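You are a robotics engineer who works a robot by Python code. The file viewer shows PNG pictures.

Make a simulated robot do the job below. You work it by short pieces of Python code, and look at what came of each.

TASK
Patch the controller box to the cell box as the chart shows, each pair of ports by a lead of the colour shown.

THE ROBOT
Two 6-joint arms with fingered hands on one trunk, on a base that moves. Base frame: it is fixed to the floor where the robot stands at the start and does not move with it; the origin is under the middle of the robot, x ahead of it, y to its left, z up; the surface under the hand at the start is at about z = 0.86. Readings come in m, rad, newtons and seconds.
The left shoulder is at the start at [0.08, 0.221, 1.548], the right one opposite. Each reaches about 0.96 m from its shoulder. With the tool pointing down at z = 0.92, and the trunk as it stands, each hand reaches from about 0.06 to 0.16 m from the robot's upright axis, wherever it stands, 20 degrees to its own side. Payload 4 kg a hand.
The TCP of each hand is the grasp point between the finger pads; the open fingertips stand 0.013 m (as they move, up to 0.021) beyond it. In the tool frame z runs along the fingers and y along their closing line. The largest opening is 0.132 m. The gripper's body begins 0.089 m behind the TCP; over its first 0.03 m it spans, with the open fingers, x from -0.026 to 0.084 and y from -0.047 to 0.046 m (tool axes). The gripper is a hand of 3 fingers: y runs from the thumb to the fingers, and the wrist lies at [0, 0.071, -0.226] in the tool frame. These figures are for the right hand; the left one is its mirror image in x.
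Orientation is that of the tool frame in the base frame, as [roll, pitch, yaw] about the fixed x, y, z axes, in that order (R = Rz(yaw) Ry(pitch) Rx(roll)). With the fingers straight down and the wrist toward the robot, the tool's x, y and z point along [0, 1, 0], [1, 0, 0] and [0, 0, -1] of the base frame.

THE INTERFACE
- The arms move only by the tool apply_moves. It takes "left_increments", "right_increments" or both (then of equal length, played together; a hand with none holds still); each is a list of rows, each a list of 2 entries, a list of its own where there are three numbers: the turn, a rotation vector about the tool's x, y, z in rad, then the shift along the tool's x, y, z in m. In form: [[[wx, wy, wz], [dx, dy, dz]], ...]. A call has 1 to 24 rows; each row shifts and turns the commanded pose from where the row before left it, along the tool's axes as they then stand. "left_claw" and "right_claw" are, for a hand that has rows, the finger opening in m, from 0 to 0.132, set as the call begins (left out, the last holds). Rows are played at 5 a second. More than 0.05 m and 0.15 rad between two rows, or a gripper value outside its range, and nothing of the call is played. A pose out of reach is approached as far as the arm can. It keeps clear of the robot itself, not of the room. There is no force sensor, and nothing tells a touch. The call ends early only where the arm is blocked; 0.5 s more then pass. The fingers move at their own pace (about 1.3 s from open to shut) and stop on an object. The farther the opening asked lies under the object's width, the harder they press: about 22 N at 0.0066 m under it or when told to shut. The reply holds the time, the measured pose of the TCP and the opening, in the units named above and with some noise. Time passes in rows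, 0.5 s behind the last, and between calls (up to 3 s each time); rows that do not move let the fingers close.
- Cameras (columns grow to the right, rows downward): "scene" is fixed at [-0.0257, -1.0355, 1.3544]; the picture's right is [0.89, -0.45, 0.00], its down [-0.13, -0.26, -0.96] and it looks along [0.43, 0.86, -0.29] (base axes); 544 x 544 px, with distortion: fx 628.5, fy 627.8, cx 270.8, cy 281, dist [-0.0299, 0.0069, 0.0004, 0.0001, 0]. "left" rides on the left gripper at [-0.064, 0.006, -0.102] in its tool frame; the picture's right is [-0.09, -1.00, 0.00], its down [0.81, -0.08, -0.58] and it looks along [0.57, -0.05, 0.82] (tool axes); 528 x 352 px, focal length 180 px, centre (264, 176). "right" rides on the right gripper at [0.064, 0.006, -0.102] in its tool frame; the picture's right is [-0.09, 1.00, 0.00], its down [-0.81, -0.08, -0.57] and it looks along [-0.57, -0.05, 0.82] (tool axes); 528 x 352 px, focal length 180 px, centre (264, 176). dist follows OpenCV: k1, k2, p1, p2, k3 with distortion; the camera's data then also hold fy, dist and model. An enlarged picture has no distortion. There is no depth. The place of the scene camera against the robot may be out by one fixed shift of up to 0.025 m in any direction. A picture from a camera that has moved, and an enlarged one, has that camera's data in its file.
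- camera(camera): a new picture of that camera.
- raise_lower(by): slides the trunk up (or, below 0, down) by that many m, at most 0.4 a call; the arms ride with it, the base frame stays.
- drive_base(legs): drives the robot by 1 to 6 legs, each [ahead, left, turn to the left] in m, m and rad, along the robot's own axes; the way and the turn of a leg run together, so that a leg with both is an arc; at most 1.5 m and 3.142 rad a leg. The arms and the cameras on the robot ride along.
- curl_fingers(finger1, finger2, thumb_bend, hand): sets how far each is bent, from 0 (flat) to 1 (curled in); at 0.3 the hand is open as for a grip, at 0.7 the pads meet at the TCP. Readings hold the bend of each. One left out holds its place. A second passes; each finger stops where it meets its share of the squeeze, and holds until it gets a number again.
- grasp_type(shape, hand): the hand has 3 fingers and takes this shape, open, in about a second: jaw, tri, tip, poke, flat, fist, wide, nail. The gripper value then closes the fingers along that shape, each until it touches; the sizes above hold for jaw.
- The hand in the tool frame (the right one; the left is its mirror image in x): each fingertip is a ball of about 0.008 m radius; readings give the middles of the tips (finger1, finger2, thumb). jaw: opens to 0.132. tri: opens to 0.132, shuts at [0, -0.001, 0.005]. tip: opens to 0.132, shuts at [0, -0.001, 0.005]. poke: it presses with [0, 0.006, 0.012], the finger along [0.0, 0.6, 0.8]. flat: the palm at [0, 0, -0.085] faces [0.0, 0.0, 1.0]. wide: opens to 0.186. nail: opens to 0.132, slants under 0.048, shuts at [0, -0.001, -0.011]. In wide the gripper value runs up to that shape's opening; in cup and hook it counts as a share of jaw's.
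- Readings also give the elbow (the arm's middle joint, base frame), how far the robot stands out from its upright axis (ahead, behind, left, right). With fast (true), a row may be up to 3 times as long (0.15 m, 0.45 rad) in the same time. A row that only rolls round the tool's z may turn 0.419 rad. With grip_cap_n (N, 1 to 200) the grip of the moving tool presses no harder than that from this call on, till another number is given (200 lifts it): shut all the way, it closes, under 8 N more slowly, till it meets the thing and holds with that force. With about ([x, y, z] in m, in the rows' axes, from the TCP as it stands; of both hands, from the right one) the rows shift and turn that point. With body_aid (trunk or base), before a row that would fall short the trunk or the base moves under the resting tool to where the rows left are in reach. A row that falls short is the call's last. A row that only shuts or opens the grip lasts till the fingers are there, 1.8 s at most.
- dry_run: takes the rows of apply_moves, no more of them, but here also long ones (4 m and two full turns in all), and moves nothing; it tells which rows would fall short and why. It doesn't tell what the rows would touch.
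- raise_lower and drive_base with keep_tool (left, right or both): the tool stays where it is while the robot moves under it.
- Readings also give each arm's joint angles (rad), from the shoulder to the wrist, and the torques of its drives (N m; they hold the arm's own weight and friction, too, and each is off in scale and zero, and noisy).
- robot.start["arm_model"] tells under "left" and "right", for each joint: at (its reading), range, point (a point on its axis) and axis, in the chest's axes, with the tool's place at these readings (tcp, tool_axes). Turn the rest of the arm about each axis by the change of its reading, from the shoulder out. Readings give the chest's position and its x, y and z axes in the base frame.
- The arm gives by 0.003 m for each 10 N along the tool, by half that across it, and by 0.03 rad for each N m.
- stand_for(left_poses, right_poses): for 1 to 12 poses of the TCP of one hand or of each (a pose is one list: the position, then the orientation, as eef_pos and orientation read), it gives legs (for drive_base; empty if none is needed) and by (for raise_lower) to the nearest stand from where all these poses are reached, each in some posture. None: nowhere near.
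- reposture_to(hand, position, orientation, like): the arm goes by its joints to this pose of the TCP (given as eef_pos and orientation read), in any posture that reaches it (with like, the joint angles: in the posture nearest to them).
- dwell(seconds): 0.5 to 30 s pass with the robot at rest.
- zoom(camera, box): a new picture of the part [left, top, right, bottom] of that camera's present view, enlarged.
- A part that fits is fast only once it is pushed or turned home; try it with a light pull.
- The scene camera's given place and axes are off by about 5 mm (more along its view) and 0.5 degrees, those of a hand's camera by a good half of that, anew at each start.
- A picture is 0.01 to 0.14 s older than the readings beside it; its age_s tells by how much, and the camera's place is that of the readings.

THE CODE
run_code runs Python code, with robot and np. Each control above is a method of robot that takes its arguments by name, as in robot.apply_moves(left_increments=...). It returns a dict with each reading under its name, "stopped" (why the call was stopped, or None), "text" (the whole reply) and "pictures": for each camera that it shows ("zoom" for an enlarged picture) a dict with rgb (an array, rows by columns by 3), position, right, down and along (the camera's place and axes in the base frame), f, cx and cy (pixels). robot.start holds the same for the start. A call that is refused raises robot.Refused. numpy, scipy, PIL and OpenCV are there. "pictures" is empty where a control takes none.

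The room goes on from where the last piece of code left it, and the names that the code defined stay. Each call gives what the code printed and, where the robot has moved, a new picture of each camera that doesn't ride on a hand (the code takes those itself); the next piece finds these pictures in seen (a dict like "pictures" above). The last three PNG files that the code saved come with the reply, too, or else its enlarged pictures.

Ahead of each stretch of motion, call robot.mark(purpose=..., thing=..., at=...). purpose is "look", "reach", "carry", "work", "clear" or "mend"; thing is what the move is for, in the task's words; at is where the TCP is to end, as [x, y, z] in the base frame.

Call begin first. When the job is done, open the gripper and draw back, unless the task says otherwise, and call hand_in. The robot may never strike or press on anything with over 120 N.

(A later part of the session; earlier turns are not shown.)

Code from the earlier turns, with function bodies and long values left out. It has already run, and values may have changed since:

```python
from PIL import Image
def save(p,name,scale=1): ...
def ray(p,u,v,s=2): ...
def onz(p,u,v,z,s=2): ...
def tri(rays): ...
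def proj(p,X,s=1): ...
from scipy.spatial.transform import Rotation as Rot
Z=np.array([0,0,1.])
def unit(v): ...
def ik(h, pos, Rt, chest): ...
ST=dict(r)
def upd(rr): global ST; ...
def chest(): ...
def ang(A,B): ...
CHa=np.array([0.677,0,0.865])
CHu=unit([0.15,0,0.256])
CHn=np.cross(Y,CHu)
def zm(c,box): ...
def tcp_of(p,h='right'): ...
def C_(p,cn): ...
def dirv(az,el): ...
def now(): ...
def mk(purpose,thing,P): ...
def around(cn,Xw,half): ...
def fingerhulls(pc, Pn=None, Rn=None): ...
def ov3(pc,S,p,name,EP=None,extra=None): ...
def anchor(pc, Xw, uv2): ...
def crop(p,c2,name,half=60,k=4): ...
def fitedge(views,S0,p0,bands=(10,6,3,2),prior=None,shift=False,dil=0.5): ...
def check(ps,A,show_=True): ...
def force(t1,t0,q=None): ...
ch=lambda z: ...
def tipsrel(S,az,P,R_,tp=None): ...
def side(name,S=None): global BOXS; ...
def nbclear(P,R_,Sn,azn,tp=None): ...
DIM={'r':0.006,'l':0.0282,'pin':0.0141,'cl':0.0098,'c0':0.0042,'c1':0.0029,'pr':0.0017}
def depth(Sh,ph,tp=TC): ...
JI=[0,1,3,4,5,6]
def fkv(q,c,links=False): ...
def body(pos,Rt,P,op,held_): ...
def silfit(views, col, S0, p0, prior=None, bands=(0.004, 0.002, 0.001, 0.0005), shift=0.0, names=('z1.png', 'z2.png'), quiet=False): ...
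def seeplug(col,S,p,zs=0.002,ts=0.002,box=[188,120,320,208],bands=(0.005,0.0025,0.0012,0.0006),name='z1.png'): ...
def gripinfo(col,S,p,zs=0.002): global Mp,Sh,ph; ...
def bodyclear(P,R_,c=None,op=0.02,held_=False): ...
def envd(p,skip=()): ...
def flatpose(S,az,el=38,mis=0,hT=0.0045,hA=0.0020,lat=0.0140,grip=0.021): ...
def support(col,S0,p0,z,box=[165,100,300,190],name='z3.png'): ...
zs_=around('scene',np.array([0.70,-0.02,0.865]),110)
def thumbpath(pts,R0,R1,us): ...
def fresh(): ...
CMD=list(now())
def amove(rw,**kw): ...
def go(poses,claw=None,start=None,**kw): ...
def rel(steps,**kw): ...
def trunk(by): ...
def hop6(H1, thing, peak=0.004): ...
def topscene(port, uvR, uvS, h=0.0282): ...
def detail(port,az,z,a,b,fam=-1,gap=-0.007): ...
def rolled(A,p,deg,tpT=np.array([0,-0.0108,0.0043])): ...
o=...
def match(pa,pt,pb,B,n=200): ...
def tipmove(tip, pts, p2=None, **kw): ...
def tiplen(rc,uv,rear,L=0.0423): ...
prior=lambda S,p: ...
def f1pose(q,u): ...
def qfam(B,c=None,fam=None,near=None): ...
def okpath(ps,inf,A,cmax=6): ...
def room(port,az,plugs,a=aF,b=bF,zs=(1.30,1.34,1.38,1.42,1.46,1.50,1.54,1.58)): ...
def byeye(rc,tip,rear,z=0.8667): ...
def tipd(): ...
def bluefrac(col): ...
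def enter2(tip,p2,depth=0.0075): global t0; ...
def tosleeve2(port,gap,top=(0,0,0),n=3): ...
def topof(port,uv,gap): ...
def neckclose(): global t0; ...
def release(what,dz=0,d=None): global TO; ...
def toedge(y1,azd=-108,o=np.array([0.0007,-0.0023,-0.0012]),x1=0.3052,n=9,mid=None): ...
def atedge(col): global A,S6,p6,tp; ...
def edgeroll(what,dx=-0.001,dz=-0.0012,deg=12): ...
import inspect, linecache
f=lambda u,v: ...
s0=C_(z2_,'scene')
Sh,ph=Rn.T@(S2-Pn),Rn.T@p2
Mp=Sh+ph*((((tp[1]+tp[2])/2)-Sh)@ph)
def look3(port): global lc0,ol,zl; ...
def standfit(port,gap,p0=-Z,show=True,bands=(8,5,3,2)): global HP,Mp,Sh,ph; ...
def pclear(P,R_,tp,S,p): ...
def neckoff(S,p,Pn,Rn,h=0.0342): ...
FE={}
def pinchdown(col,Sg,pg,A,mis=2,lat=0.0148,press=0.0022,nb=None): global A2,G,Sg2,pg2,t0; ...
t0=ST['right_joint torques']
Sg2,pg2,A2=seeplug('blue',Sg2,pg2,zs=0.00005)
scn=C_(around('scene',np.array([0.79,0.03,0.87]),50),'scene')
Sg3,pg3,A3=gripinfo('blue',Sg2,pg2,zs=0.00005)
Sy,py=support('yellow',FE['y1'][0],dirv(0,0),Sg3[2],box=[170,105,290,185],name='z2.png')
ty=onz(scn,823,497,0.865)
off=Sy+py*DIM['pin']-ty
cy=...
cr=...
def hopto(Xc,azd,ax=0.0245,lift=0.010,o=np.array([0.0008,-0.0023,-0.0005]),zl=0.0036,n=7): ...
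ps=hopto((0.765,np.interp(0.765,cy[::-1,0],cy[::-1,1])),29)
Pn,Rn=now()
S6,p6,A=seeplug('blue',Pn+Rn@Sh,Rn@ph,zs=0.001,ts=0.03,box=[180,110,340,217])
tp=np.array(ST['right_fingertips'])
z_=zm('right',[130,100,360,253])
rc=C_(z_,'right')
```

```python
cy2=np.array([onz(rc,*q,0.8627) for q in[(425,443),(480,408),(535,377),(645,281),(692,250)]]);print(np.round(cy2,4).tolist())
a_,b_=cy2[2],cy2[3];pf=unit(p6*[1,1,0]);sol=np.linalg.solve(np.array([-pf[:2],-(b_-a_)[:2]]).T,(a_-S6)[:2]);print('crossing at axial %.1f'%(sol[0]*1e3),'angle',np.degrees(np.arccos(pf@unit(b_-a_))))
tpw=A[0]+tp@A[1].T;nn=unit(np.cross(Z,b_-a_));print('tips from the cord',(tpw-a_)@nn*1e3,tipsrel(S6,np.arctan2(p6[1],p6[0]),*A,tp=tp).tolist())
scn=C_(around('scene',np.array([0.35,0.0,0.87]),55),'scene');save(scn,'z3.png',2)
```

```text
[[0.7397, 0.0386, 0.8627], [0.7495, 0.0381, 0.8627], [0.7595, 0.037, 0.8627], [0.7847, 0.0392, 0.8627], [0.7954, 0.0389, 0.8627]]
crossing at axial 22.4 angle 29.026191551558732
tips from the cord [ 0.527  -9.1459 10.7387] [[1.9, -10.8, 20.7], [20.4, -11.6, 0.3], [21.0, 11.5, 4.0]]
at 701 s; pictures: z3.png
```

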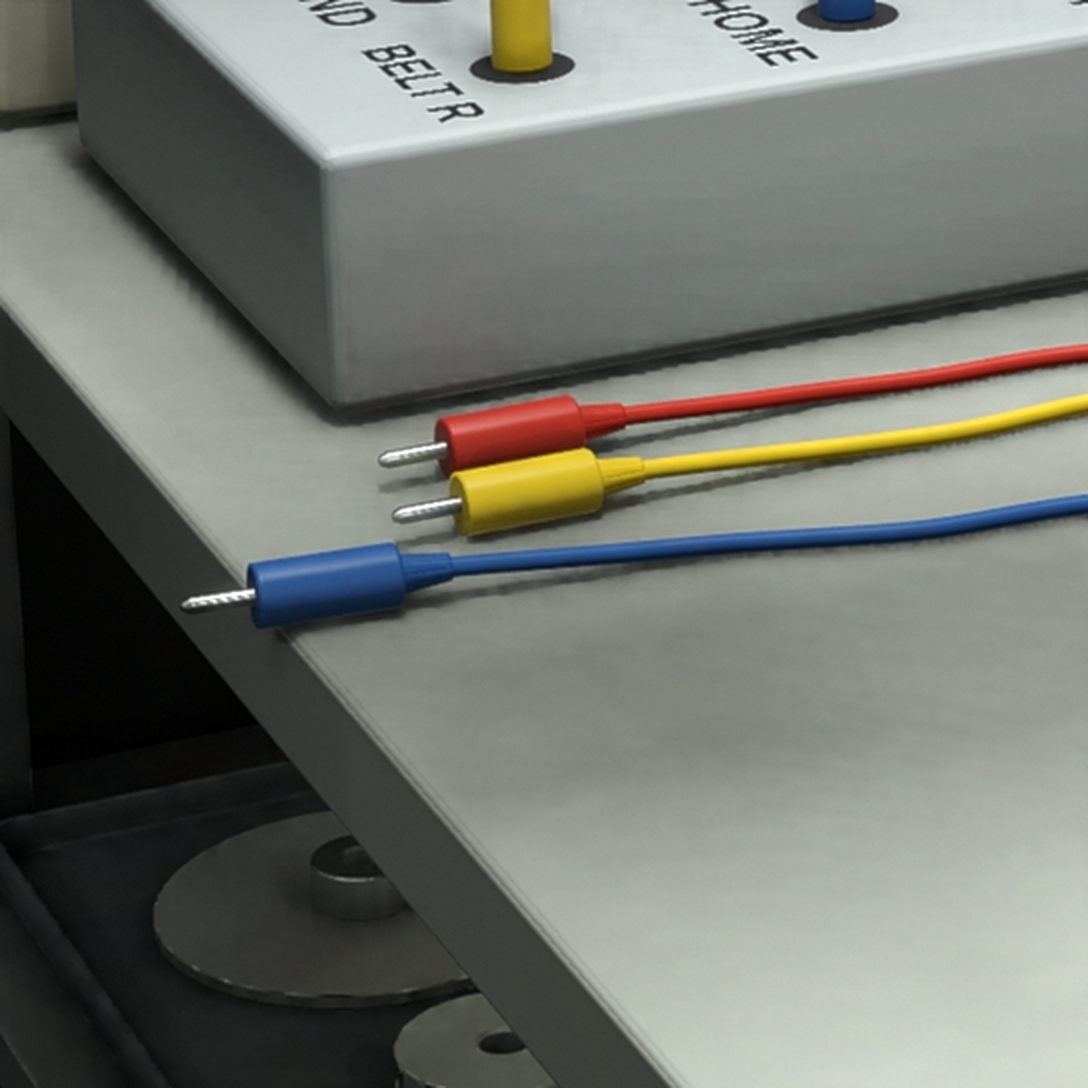

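```python
t0=ST['right_joint torques'];r=upd(robot.curl_fingers(finger2=0.675,hand='right'));print(r['right_fingertips'])
rel([[0,0,-0.002],[0,0,-0.0027],[0,0,-0.002]]);print(force(ST['right_joint torques'],t0))
```

```text
[[0.0121, 0.0213, 0.0048], [-0.0125, 0.0115, 0.0052], [-0.0003, -0.0123, 0.0041]]
t 703.7 None moved [ 1.5515  0.4913 -1.8456] asked [ 0.   0.  -6.7] to CMD [ 2.8 -1.5  3.7] [[0.0121, 0.0213, 0.0048], [-0.0128, 0.0124, 0.0058], [0.0001, -0.0099, 0.0048]] [0.62, 0.67, 0.7]
[-0.0804  1.6087 -7.1845]
at 704 s; pictures: scene, 2930_zoom.png, 2932_zoom.png, 2933_zoom.png
```

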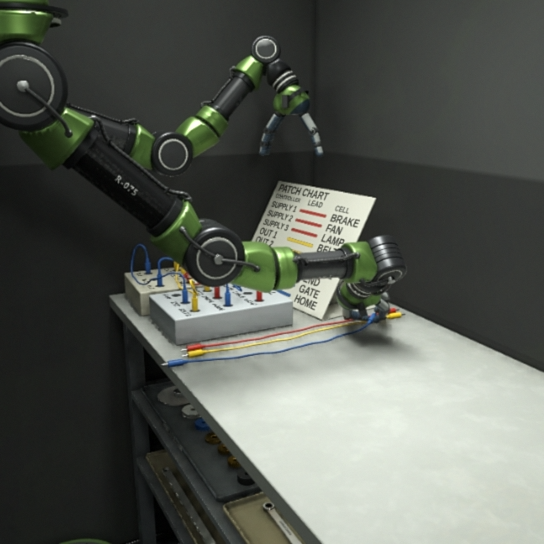

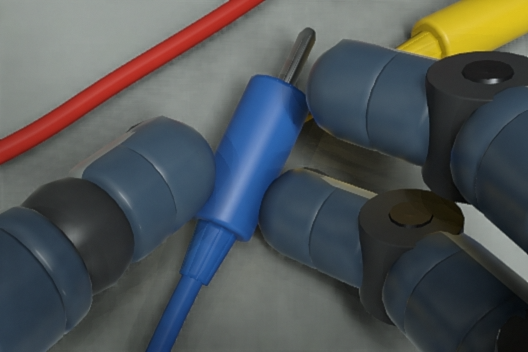

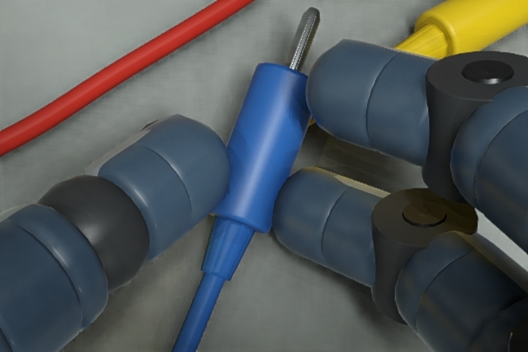

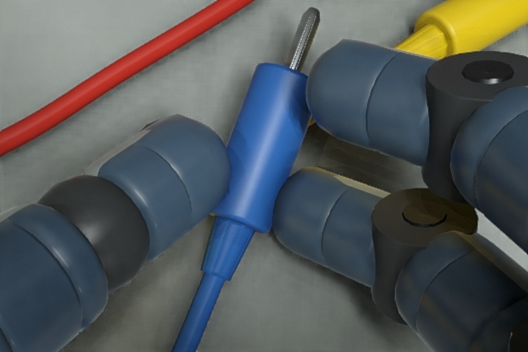

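```python
S7,p7,A=seeplug('blue',S6-Z*0.002,p6,zs=0.002,ts=0.08,box=[180,110,340,217]);tp=np.array(ST['right_fingertips']);print(np.round(A[0]+tp@A[1].T,4).tolist(),S7-p7*0.021,(A[0]-CMD[0])*1e3);zA=side('z2.png',S7+[-0.02,-0.01,0.004])
print(np.round(depth(A[1].T@(S7-A[0]),A[1].T@p7,tp),1))
```

```text
S [0.7906 0.05   0.877 ] az 35.1 tilt 21.3 misfit [0.146] shift [] bleed [-0.7]
[[0.7913, 0.04, 0.8896], [0.7801, 0.0278, 0.869], [0.7646, 0.0483, 0.8713]] [0.7746 0.0387 0.8693] [ 2.7905 -1.5001  3.7088]
[ 1.5 22.8 62. ]
at 704 s; pictures: z1.png, z2.png
```

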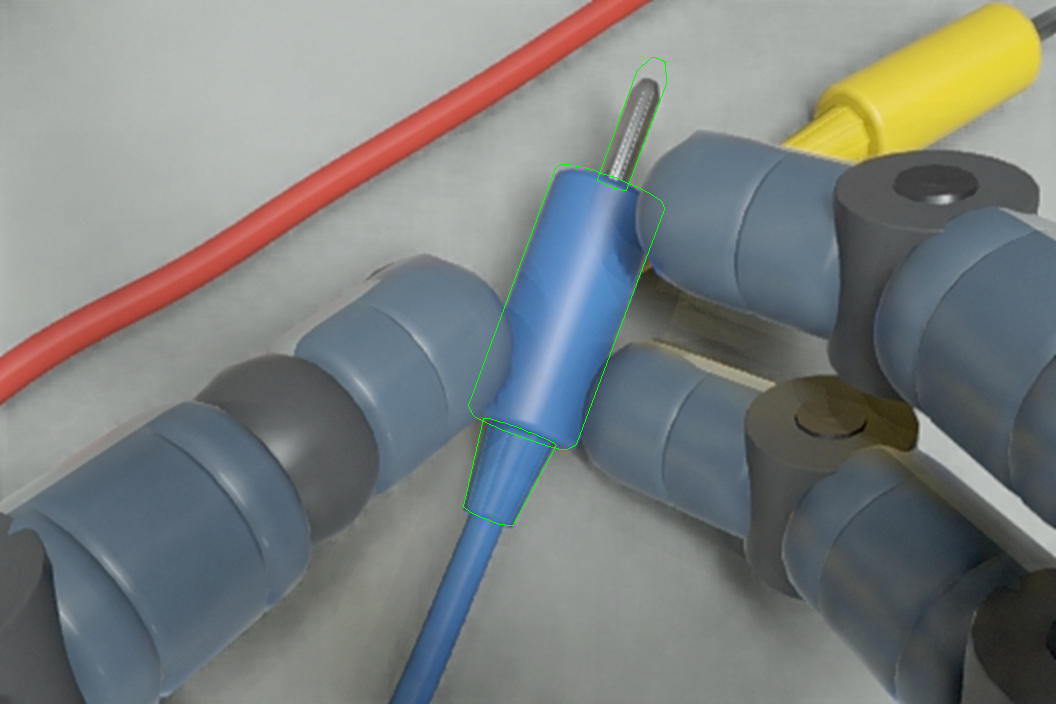

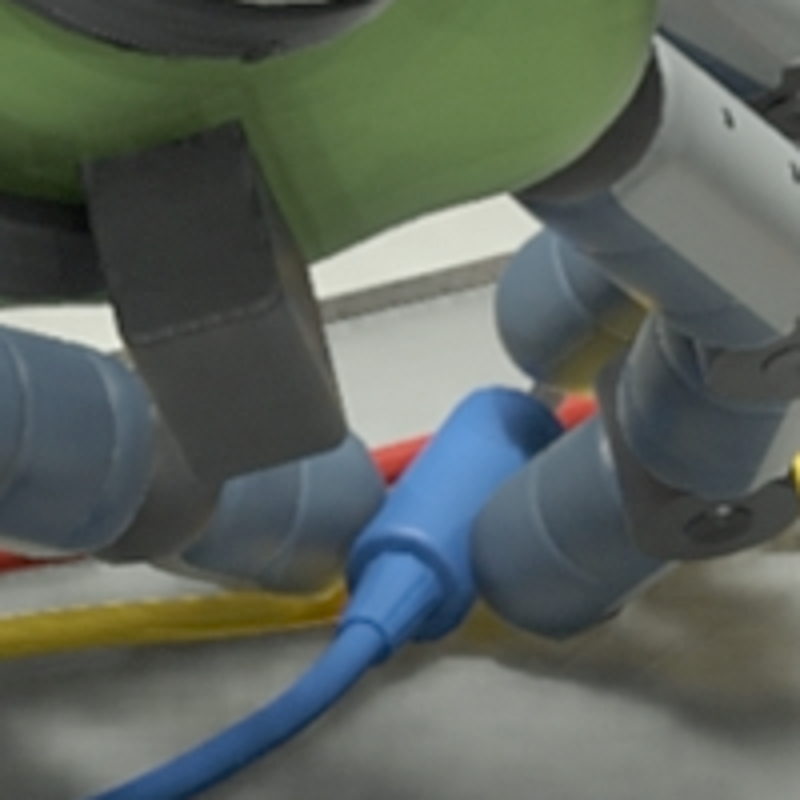

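```python
r=upd(robot.curl_fingers(finger2=0.73,hand='right'));print(r['right_fingertips'],tipd())
S8,p8,A=seeplug('blue',S7,p7,zs=0.002,ts=0.08,box=[180,110,340,217]);tp=np.array(ST['right_fingertips']);Sh,ph=A[1].T@(S8-A[0]),A[1].T@p8;print(np.round(depth(Sh,ph,tp),1),np.round(A[0]+tp@A[1].T,4).tolist(),force(ST['right_joint torques'],t0));zA=side('z2.png',S8+[-0.02,-0.01,0.0])
z_=zm('right',[130,100,360,253]);rc=C_(z_,'right');save(z_,'z3.png',2)
P,R_=CMD;u=unit(R_@(tp[1]-tp[2]));Mt_=(tp[1]+tp[2])/2
for a in(-10,-20,-28,10,20):
    R1=Rot.from_rotvec(u*np.radians(a)).as_matrix()@R_;print(a,(R1@ph)[2],bodyclear(P+R_@Mt_-R1@Mt_+Z*0.004,R1))
```

```text
[[0.0121, 0.0213, 0.0048], [-0.0121, 0.0088, 0.004], [-0.0003, -0.0124, 0.0054]] 24.303086223770013
S [0.7874 0.0477 0.8791] az 29.0 tilt 22.7 misfit [0.178] shift [] bleed [-0.9]
[ 1.2 22.7 63.9] [[0.7899, 0.0386, 0.8914], [0.775, 0.028, 0.8712], [0.7615, 0.0482, 0.8716]] [ 1.3275  2.4247 -8.7714]
-10 0.21507675665718307 ([0.06, 0.82, 0.0, 0.67, 0.69, -1.71, 0.2], 0.3, {'table': 2, 'chart': 32})
-20 0.04269722870529566 out of reach
-28 -0.09642558609415942 out of reach
10 0.5350636988396651 ([0.12, 0.62, 0.0, 0.88, 0.88, -1.57, -0.03], 0.43, {'table': 1})
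20 0.6729484717532506 ([0.15, 0.57, 0.0, 0.87, 1.0, -1.49, -0.21], 0.52, {'table': 0})
at 705 s; pictures: scene, z1.png, z2.png, z3.png
```

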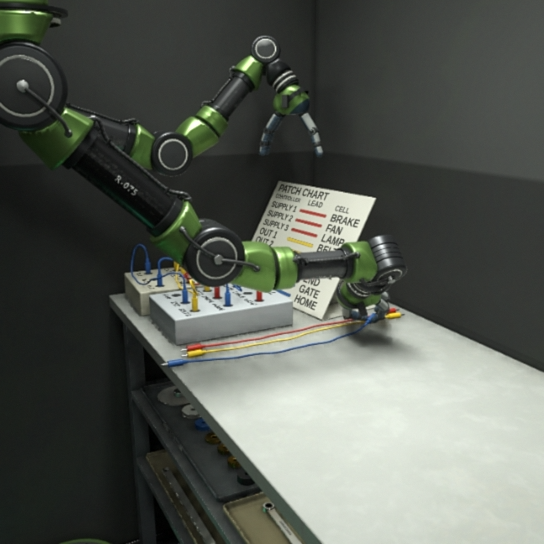

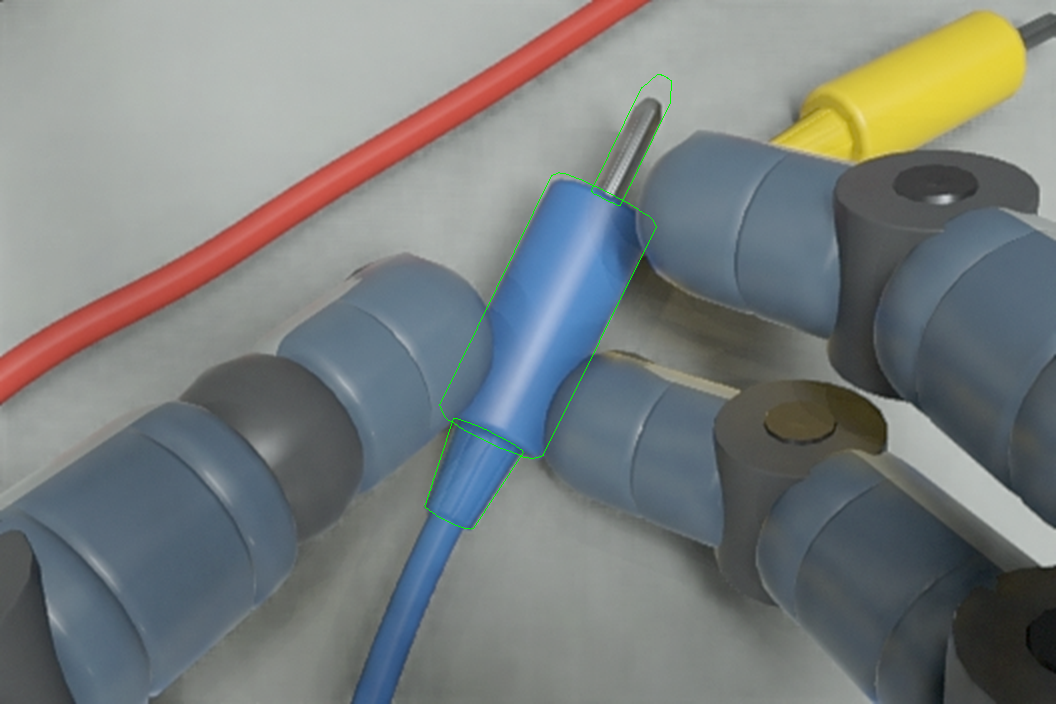

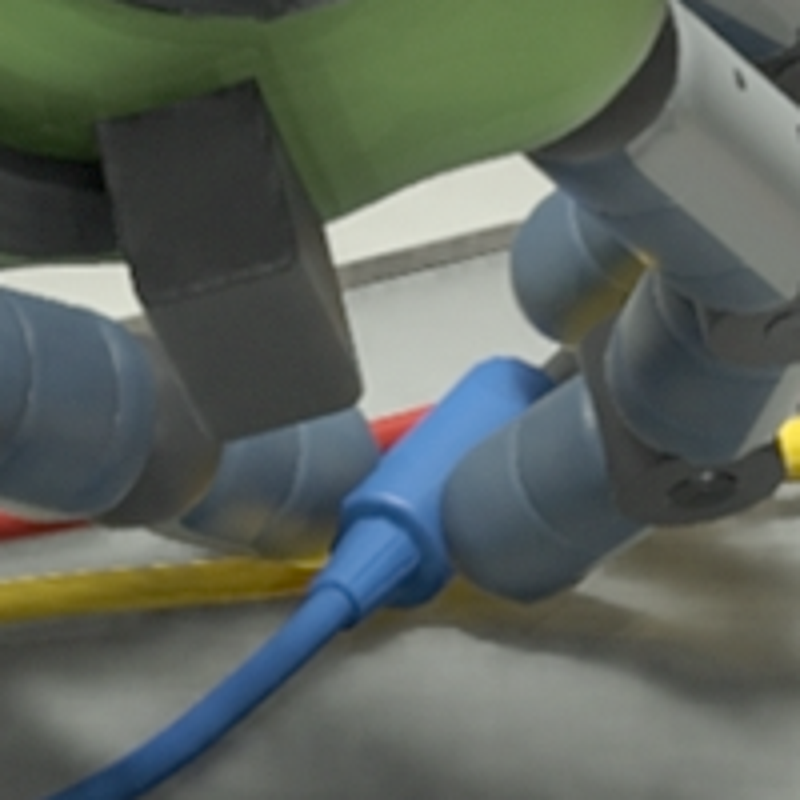

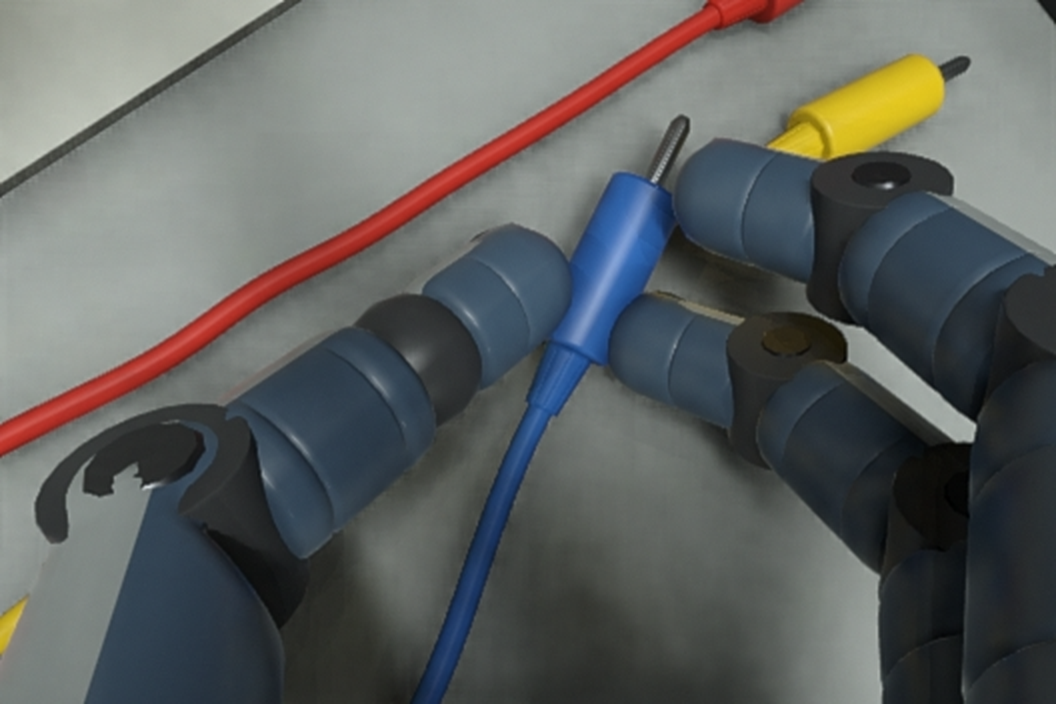

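```python
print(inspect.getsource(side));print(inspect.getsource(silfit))
zs_=around('scene',S8+[-0.015,-0.008,-0.004],45.5);s0=C_(zs_,'scene');zr_=zm('right',[180,110,340,217]);r0=C_(zr_,'right');Pn,Rn=tcp_of(zr_)
save(s0,'z2.png',2);print(proj(s0,S8,2),proj(s0,S8-p8*0.038,2))
o=crop(zs_,proj(s0,S8-p8*0.015,2),'z2.png',120,4);print(o)
```

```text
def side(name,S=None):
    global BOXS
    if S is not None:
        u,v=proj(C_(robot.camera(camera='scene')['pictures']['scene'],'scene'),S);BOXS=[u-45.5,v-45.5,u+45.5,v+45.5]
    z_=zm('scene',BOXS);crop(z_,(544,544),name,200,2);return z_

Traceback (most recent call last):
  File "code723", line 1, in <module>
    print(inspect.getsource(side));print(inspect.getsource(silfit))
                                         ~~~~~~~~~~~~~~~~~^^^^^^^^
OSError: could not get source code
at 705 s; pictures: none, as the robot has not moved
```

```python
zs_=around('scene',S8+[-0.015,-0.008,-0.004],45.5);s0=C_(zs_,'scene');zr_=zm('right',[180,110,340,217]);r0=C_(zr_,'right');Pn,Rn=tcp_of(zr_)
print(proj(s0,S8,2),proj(s0,S8-p8*0.038,2))
o=crop(zs_,proj(s0,S8-p8*0.015,2),'z2.png',120,4);print(o);save(zr_,'z1.png',2)
```

```text
[584.2602 497.8675] [498.8925 624.8315]
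(430, 426)
at 705 s; pictures: z2.png, z1.png
```

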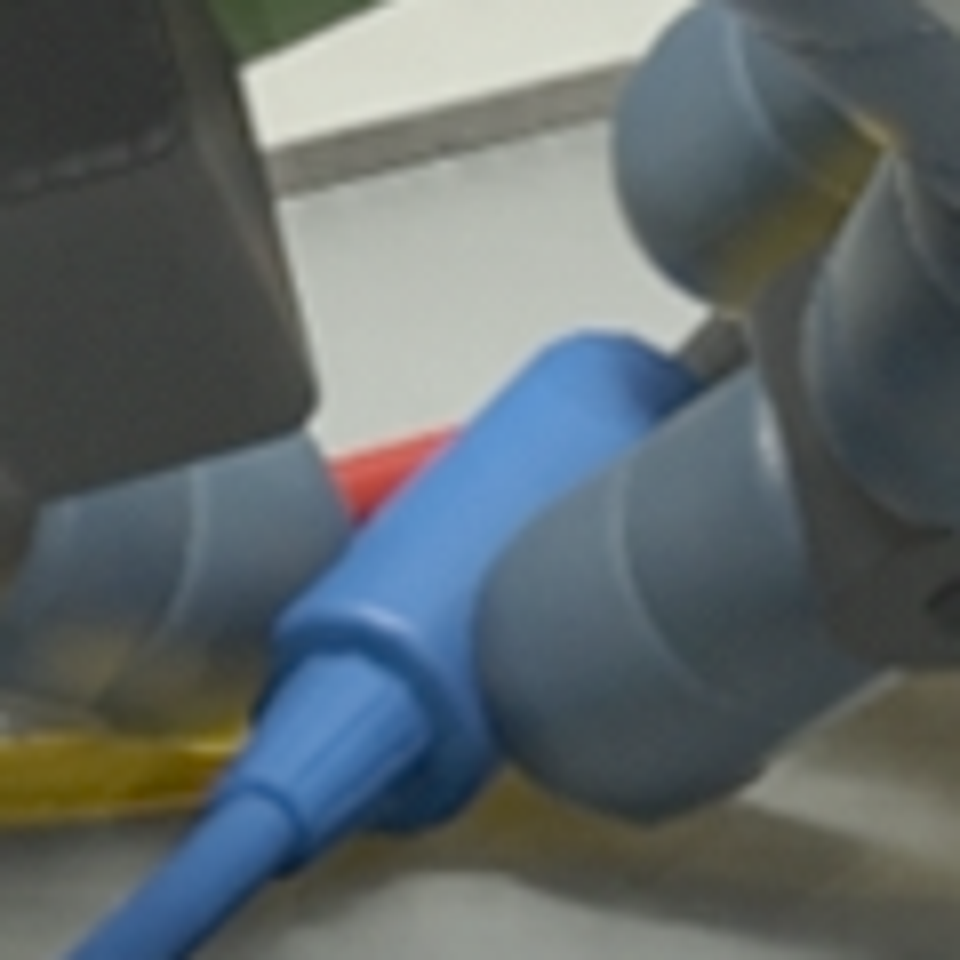

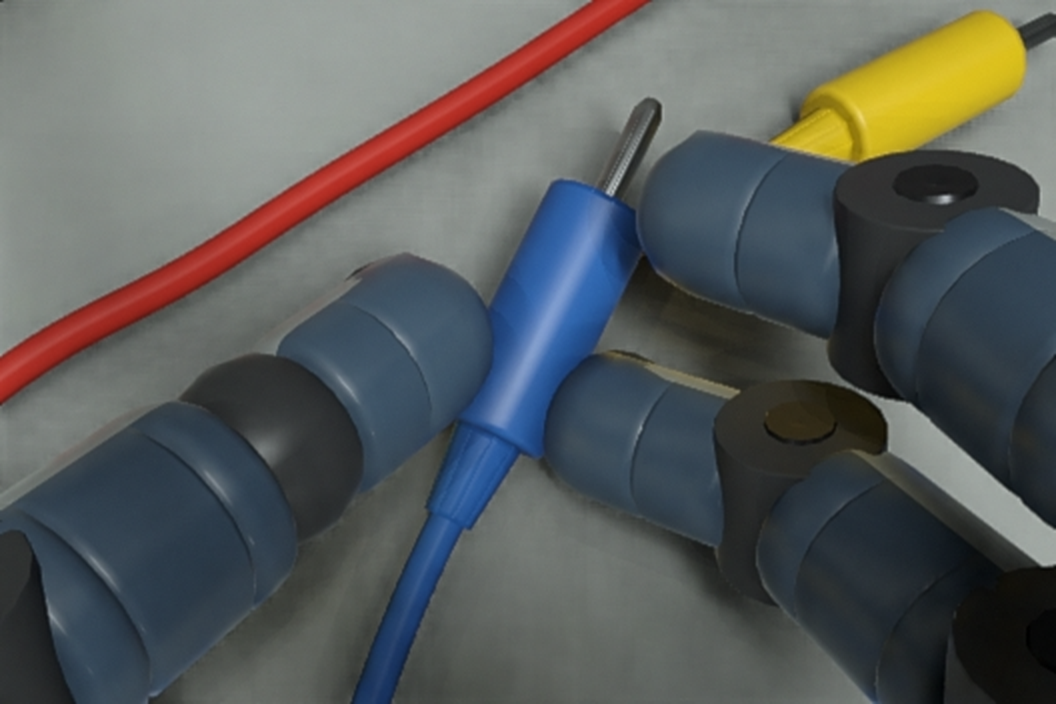

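```python
g=lambda u,v:(430+u/4,426+v/4)
def pl(c,a,b): return unit(np.cross(ray(c,*a)[1],ray(c,*b)[1]))
pp=unit(np.cross(pl(s0,g(255,838),g(722,342)),pl(r0,(450,520),(654,100))));pp*=np.sign(pp[0]);print(pp,np.degrees(np.arcsin(pp[2])),np.degrees(np.arctan2(pp[1],pp[0])))
tpw=Pn+tp@Rn.T;print(proj(s0,tpw[0],2),g(770,160),proj(s0,tpw[1],2),g(640,655))
sc=anchor(s0,tpw[1],g(640,655));Xr,er=tri([ray(r0,450,520),ray(sc,*g(258,835))]);print(Xr,er)
S9=Xr+pp*0.038
S2,p2,EP,e,sh,pq=fitedge([(r0,fingerhulls(r0,Pn,Rn),1),(sc,fingerhulls(sc,Pn,Rn),1)],S9,pp,bands=(8,5,3,2),shift=0.001);print(S2,p2,np.degrees(np.arcsin(p2[2])),e,sh,[[len(a) for j,a in ep] for ep in EP])
Sh,ph=Rn.T@(S2-Pn),Rn.T@p2;print(np.round(depth(Sh,ph,tp),1),'f1 over shoulder %.1f'%((Sh-tp[0])@ph*1e3-8.4));ov3(pq[0],S2,p2,'z1.png',EP[0]);ov3(pq[1],S2,p2,'z2.png',EP[1]);Image.open('z2.png').crop((430,426,670,666)).resize((900,900),Image.BICUBIC).save('z2.png')
```

```text
[0.8603 0.4621 0.2151] 12.419054799231294 28.242287120704862
[627.0627 447.5562] (622.5, 466.0) [590.2613 579.07  ] (590.0, 589.75)
[0.7562 0.0306 0.8647] [np.float64(0.00038624133081933076), np.float64(0.0003862413308191498)]
[0.7896 0.0482 0.873 ] [0.8675 0.4556 0.1998] 11.524247291362032 0.23031017522616132 [ 0.0002 -0.     -0.1829 -1.0733  0.209   0.0334] [[37, 19, 38], [31, 4, 6]]
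[ 3.2 23.5 53.1] f1 over shoulder -7.9
at 705 s; pictures: z1.png, z2.png
```

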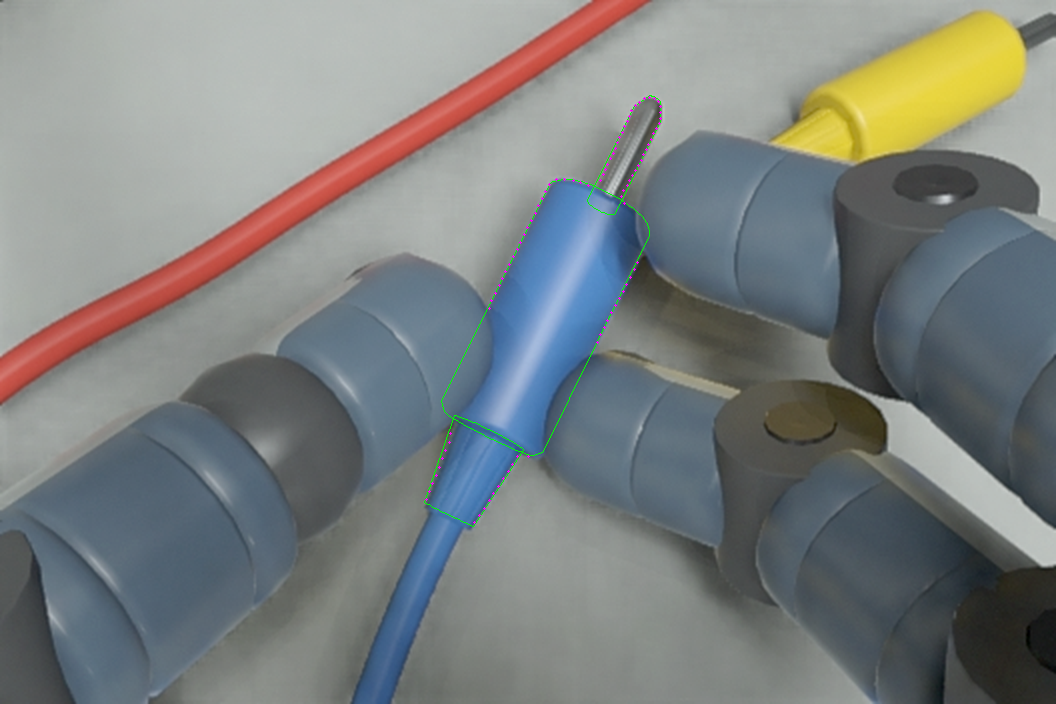

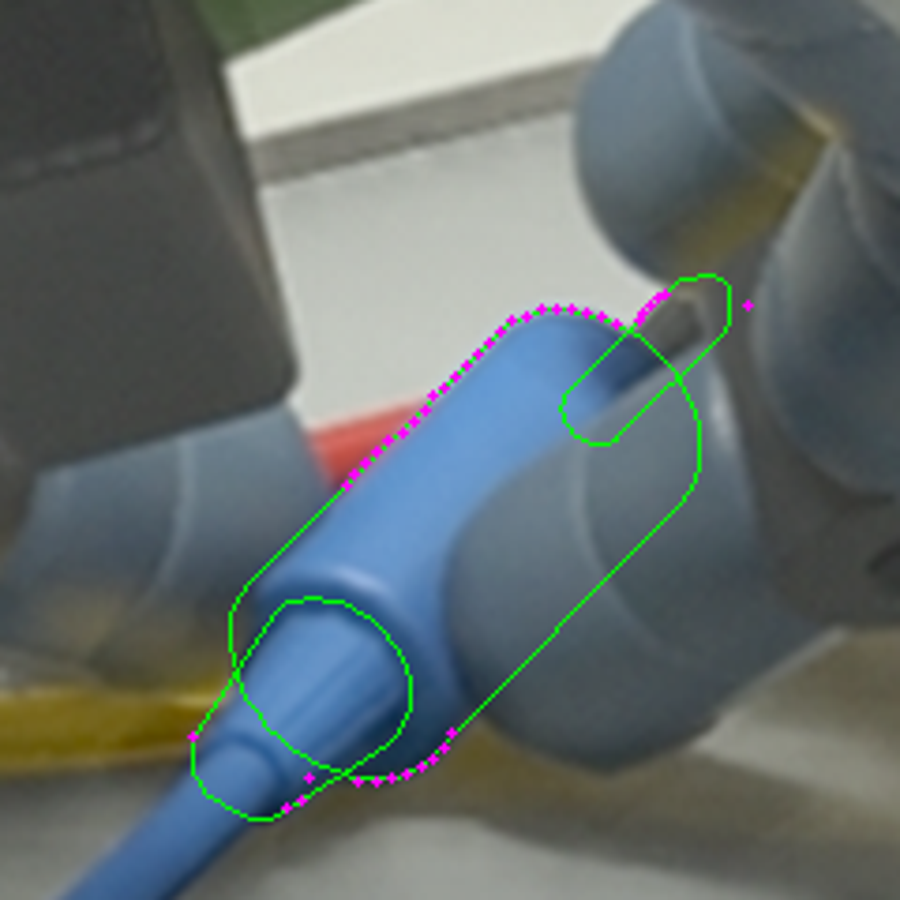

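```python
z_=zm('right',[0,0,400,267]);rc=C_(z_,'right');save(z_,'z1.png',2)
save(around('left',np.array([0.78,0.08,0.9]),120),'z2.png',2)
```

```text
at 705 s; pictures: z1.png, z2.png
```

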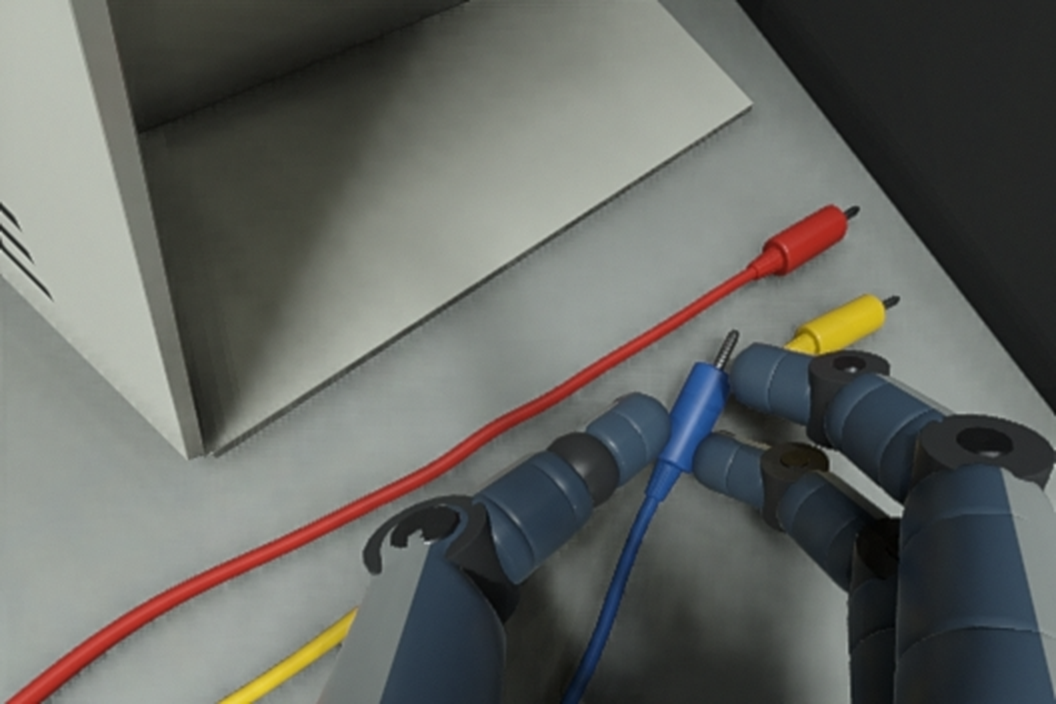

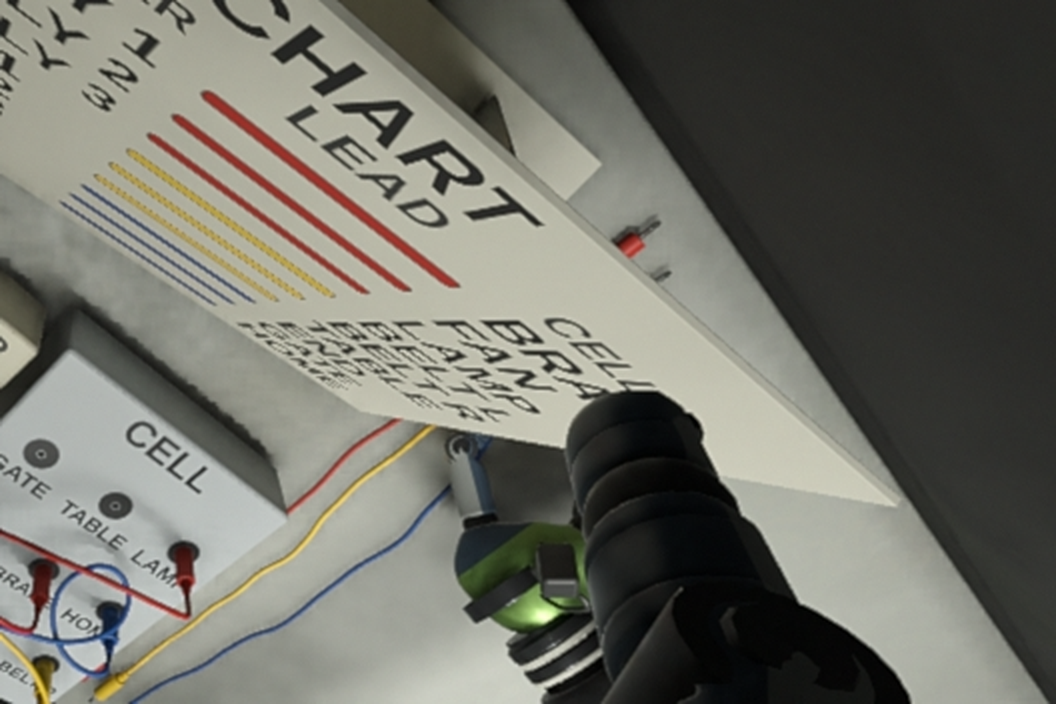

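```python
for nm,q,z in[('plate near top',(213,452),0.8636),('near bottom',(219,456),0.8606),('far top',(750,100),0.8636),('far bottom',(751,107),0.8606),('mid top',(480,281),0.8636),('board foot',(192,460),0.8606),('rib',(140,131),0.8636),('rib2',(468,2),0.8636),('red tip',(858,208),0.8667),('red rear',(752,270),0.8667),('yel tip',(899,298),0.8667)]: print(nm,np.round(onz(rc,*q,z),4))
zz=zm('right',[150,70,260,143]);rz=C_(zz,'right');save(zz,'z1.png',2)
print(CHa,CHu,CHn)
def envp(P,R_,c=None):
    c=c or chest();s=[x for x in ik('right',P,R_,c) if x[0][5]<0]
    if not s: return 'out of reach'
    q=s[0][0];pe,Re,Pe=fkv(q[JI][None],c,True);b,rad=body(pe,Re,Pe,0.02,False);D=(envd(b)-rad[:,None])[0];return round(float(s[0][1]),2),round(float(q[3]),2),'chart %d (%d) back %d'%(D[:,5].min()*1e3,D[:,5].argmin(),D[:,1].min()*1e3)
for x in(0.79,0.805,0.82,0.84):
    for az in(10,20,30):
        p=dirv(np.radians(az),0);G2=flatpose(np.array([x,0.108,0.8697])+p*0.0215,np.radians(az),41,2,hT=0.0036,hA=0.0022,lat=0.0135,grip=0.0215);E=rolled(G2,p,8)
        print(x,az,envp(*G2),envp(*E),envp(*G2,ch(1.31)),nbclear(*E,*FE['r0'],tp=tp))
```

```text
plate near top [0.6828 0.0972 0.8636]
near bottom [0.6822 0.0974 0.8606]
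far top [0.8712 0.1242 0.8636]
far bottom [0.8729 0.1238 0.8606]
mid top [0.7541 0.1065 0.8636]
board foot [0.6778 0.0993 0.8606]
rib [0.7089 0.1769 0.8636]
rib2 [0.8034 0.1887 0.8636]
red tip [0.8772 0.0699 0.8667]
red rear [0.8253 0.07   0.8667]
yel tip [0.867  0.0357 0.8667]
[0.677 0.    0.865] [0.5055 0.     0.8628] [ 0.8628  0.     -0.5055]
0.79 10 (0.7, 1.02, 'chart -16 (16) back 88') (0.7, 0.96, 'chart -16 (16) back 88') (0.59, 1.16, 'chart -16 (16) back 88') [10.6, 44.8]
0.79 20 (0.59, 0.9, 'chart -17 (16) back 88') (0.58, 0.79, 'chart -17 (16) back 87') (0.48, 1.06, 'chart -17 (16) back 88') [10.7, 44.0]
0.79 30 (0.5, 0.72, 'chart -15 (16) back 88') (0.45, 0.48, 'chart -12 (8) back 87') (0.39, 0.91, 'chart -15 (16) back 88') [11.2, 42.7]
0.805 10 (0.73, 0.92, 'chart -22 (6) back 73') (0.73, 0.85, 'chart -19 (6) back 73') (0.62, 1.07, 'chart -22 (6) back 73') [10.6, 44.7]
0.805 20 (0.63, 0.78, 'chart -20 (8) back 73') (0.61, 0.64, 'chart -15 (8) back 72') (0.51, 0.96, 'chart -20 (8) back 73') [10.6, 43.8]
0.805 30 (0.51, 0.54, 'chart -20 (8) back 73') out of reach (0.42, 0.79, 'chart -20 (8) back 73') [11.1, 42.6]
0.82 10 (0.77, 0.81, 'chart -35 (6) back 58') (0.68, 0.72, 'chart -24 (6) back 58') (0.65, 0.98, 'chart -35 (6) back 58') [9.6, 43.2]
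0.82 20 (0.6, 0.63, 'chart -19 (6) back 58') (0.37, 0.4, 'chart -8 (6) back 57') (0.55, 0.85, 'chart -19 (6) back 58') [8.9, 43.0]
0.82 30 out of reach out of reach (0.48, 0.63, 'chart -7 (8) back 58') [8.4, 42.3]
0.84 10 (0.57, 0.6, 'chart -28 (6) back 38') (0.42, 0.46, 'chart -20 (6) back 38') (0.7, 0.83, 'chart -28 (6) back 38') [6.4, 40.4]
0.84 20 out of reach out of reach (0.61, 0.65, 'chart -15 (6) back 38') [6.4, 39.6]
0.84 30 out of reach out of reach out of reach [6.9, 38.3]
at 705 s; pictures: z1.png
```

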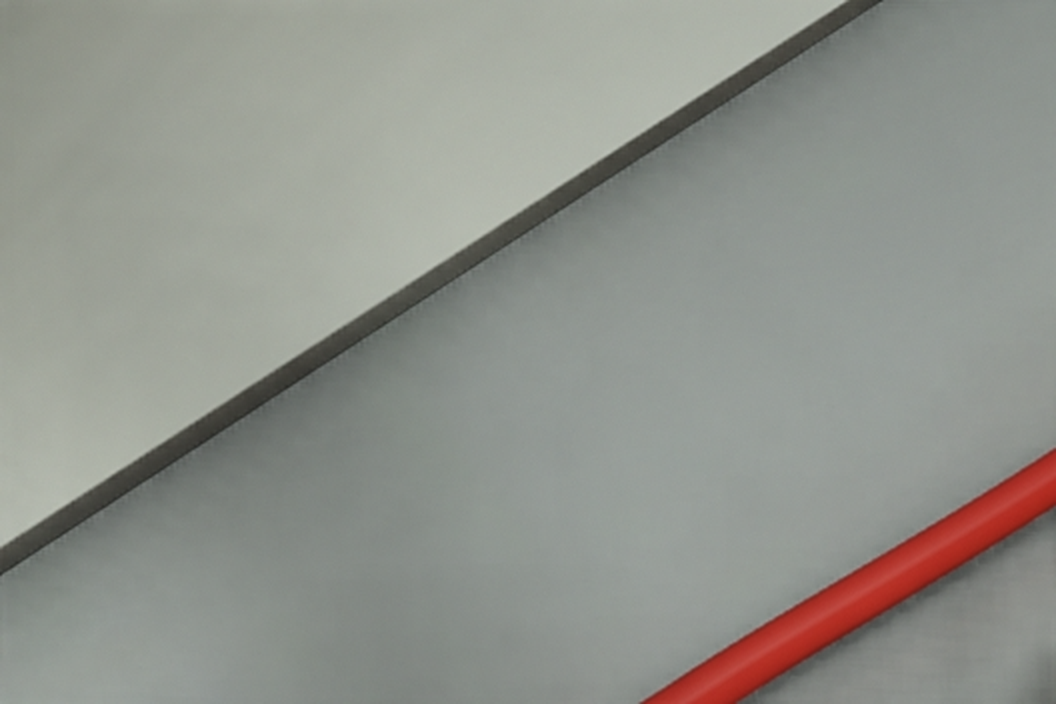

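```python
def fit2(col='blue',show=True,bands=(8,5,3,2)):
    # two views; the scene view is tied to the plug itself, the tips are checked by finger 2's outline
    global Sh,ph,Mp
    Pn,Rn=now();S0,p0=Pn+Rn@Sh,Rn@ph;zs_=around('scene',S0-p0*0.015,45.5);s0=C_(zs_,'scene');zr_=zm('right',[180,110,340,217]);r0=C_(zr_,'right');Pn,Rn=tcp_of(zr_);S0,p0=Pn+Rn@Sh,Rn@ph
    s0['position']=s0['position']+SHF
    S2,p2,EP,e,sh,pq=fitedge([(r0,fingerhulls(r0,Pn,Rn),1),(s0,fingerhulls(s0,Pn,Rn),1)],S0,p0,bands=(14,)+tuple(bands),shift=0.002)
    tp=np.array(ST['right_fingertips']);Sh,ph=Rn.T@(S2-Pn),Rn.T@p2;Mp=Sh+ph*((((tp[1]+tp[2])/2)-Sh)@ph);print(S2,'az %.1f tilt %.1f'%(np.degrees(np.arctan2(p2[1],p2[0])),np.degrees(np.arcsin(p2[2]))),'fit %.2f'%e,np.round(sh[3:5],1),np.round(depth(Sh,ph,tp),1),np.round(Sh*1e3,1))
    ov3(pq[0],S2,p2,'z1.png',EP[0]);c=proj(pq[1],S2-p2*0.015,2);crop(zs_,c,'z2.png',120,4);return S2,p2,(Pn,Rn),r0
SHF=sc['position']-s0['position'];print(SHF*1e3)
rel([[0,0,0.004],[0,0,0.004],[0,0,0.003]]);print(tipd())
```

```text
[0.4148 0.4924 1.8149]
t 705.8 None moved [-0.779  -0.0274  3.3509] asked [ 0.  0. 11.] to CMD [ 0.6 -2.9 -2.2] [[0.0121, 0.0213, 0.0048], [-0.0114, 0.0063, 0.002], [0.0006, -0.015, 0.0061]] [0.62, 0.72, 0.69]
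24.78911051248108
at 706 s; pictures: scene, 2951_zoom.png, 2953_zoom.png, 2954_zoom.png
```

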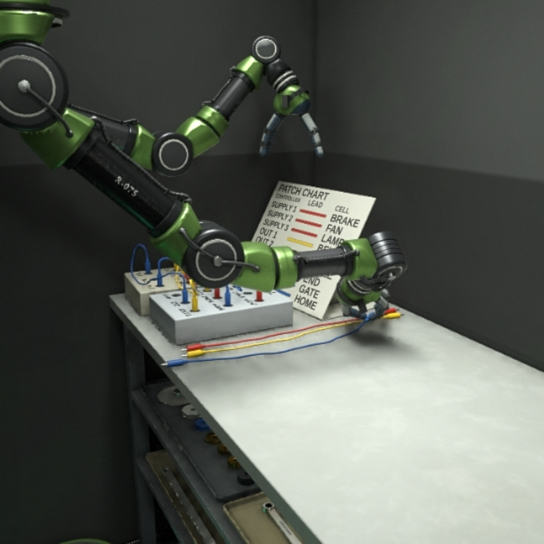

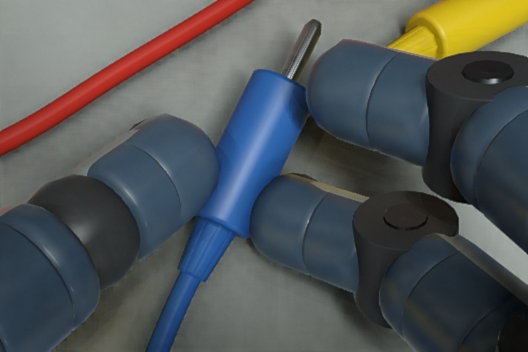

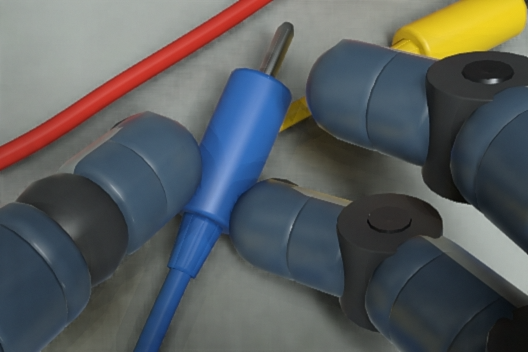

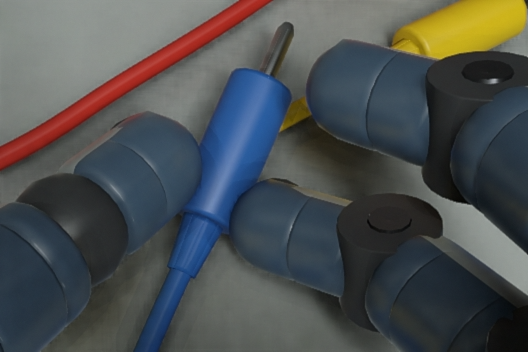

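```python
S2,p2,A,r0=fit2();z_=zm('right',[130,100,360,253]);rc=C_(z_,'right');save(z_,'z3.png',2);print(np.round(A[0]+np.array(ST['right_fingertips'])@A[1].T,4).tolist(),(A[0]-CMD[0])*1e3)
```

```text
[0.7884 0.05   0.8728] az 27.3 tilt 7.2 fit 0.39 [-4.  -4.1] [ 5.4 24.9 49.4] [ 5.   7.6 24. ]
[[0.7892, 0.0386, 0.8946], [0.7711, 0.0288, 0.8755], [0.7592, 0.0505, 0.8743]] [ 0.6157 -2.9214 -2.2059]
at 706 s; pictures: z1.png, z2.png, z3.png
```

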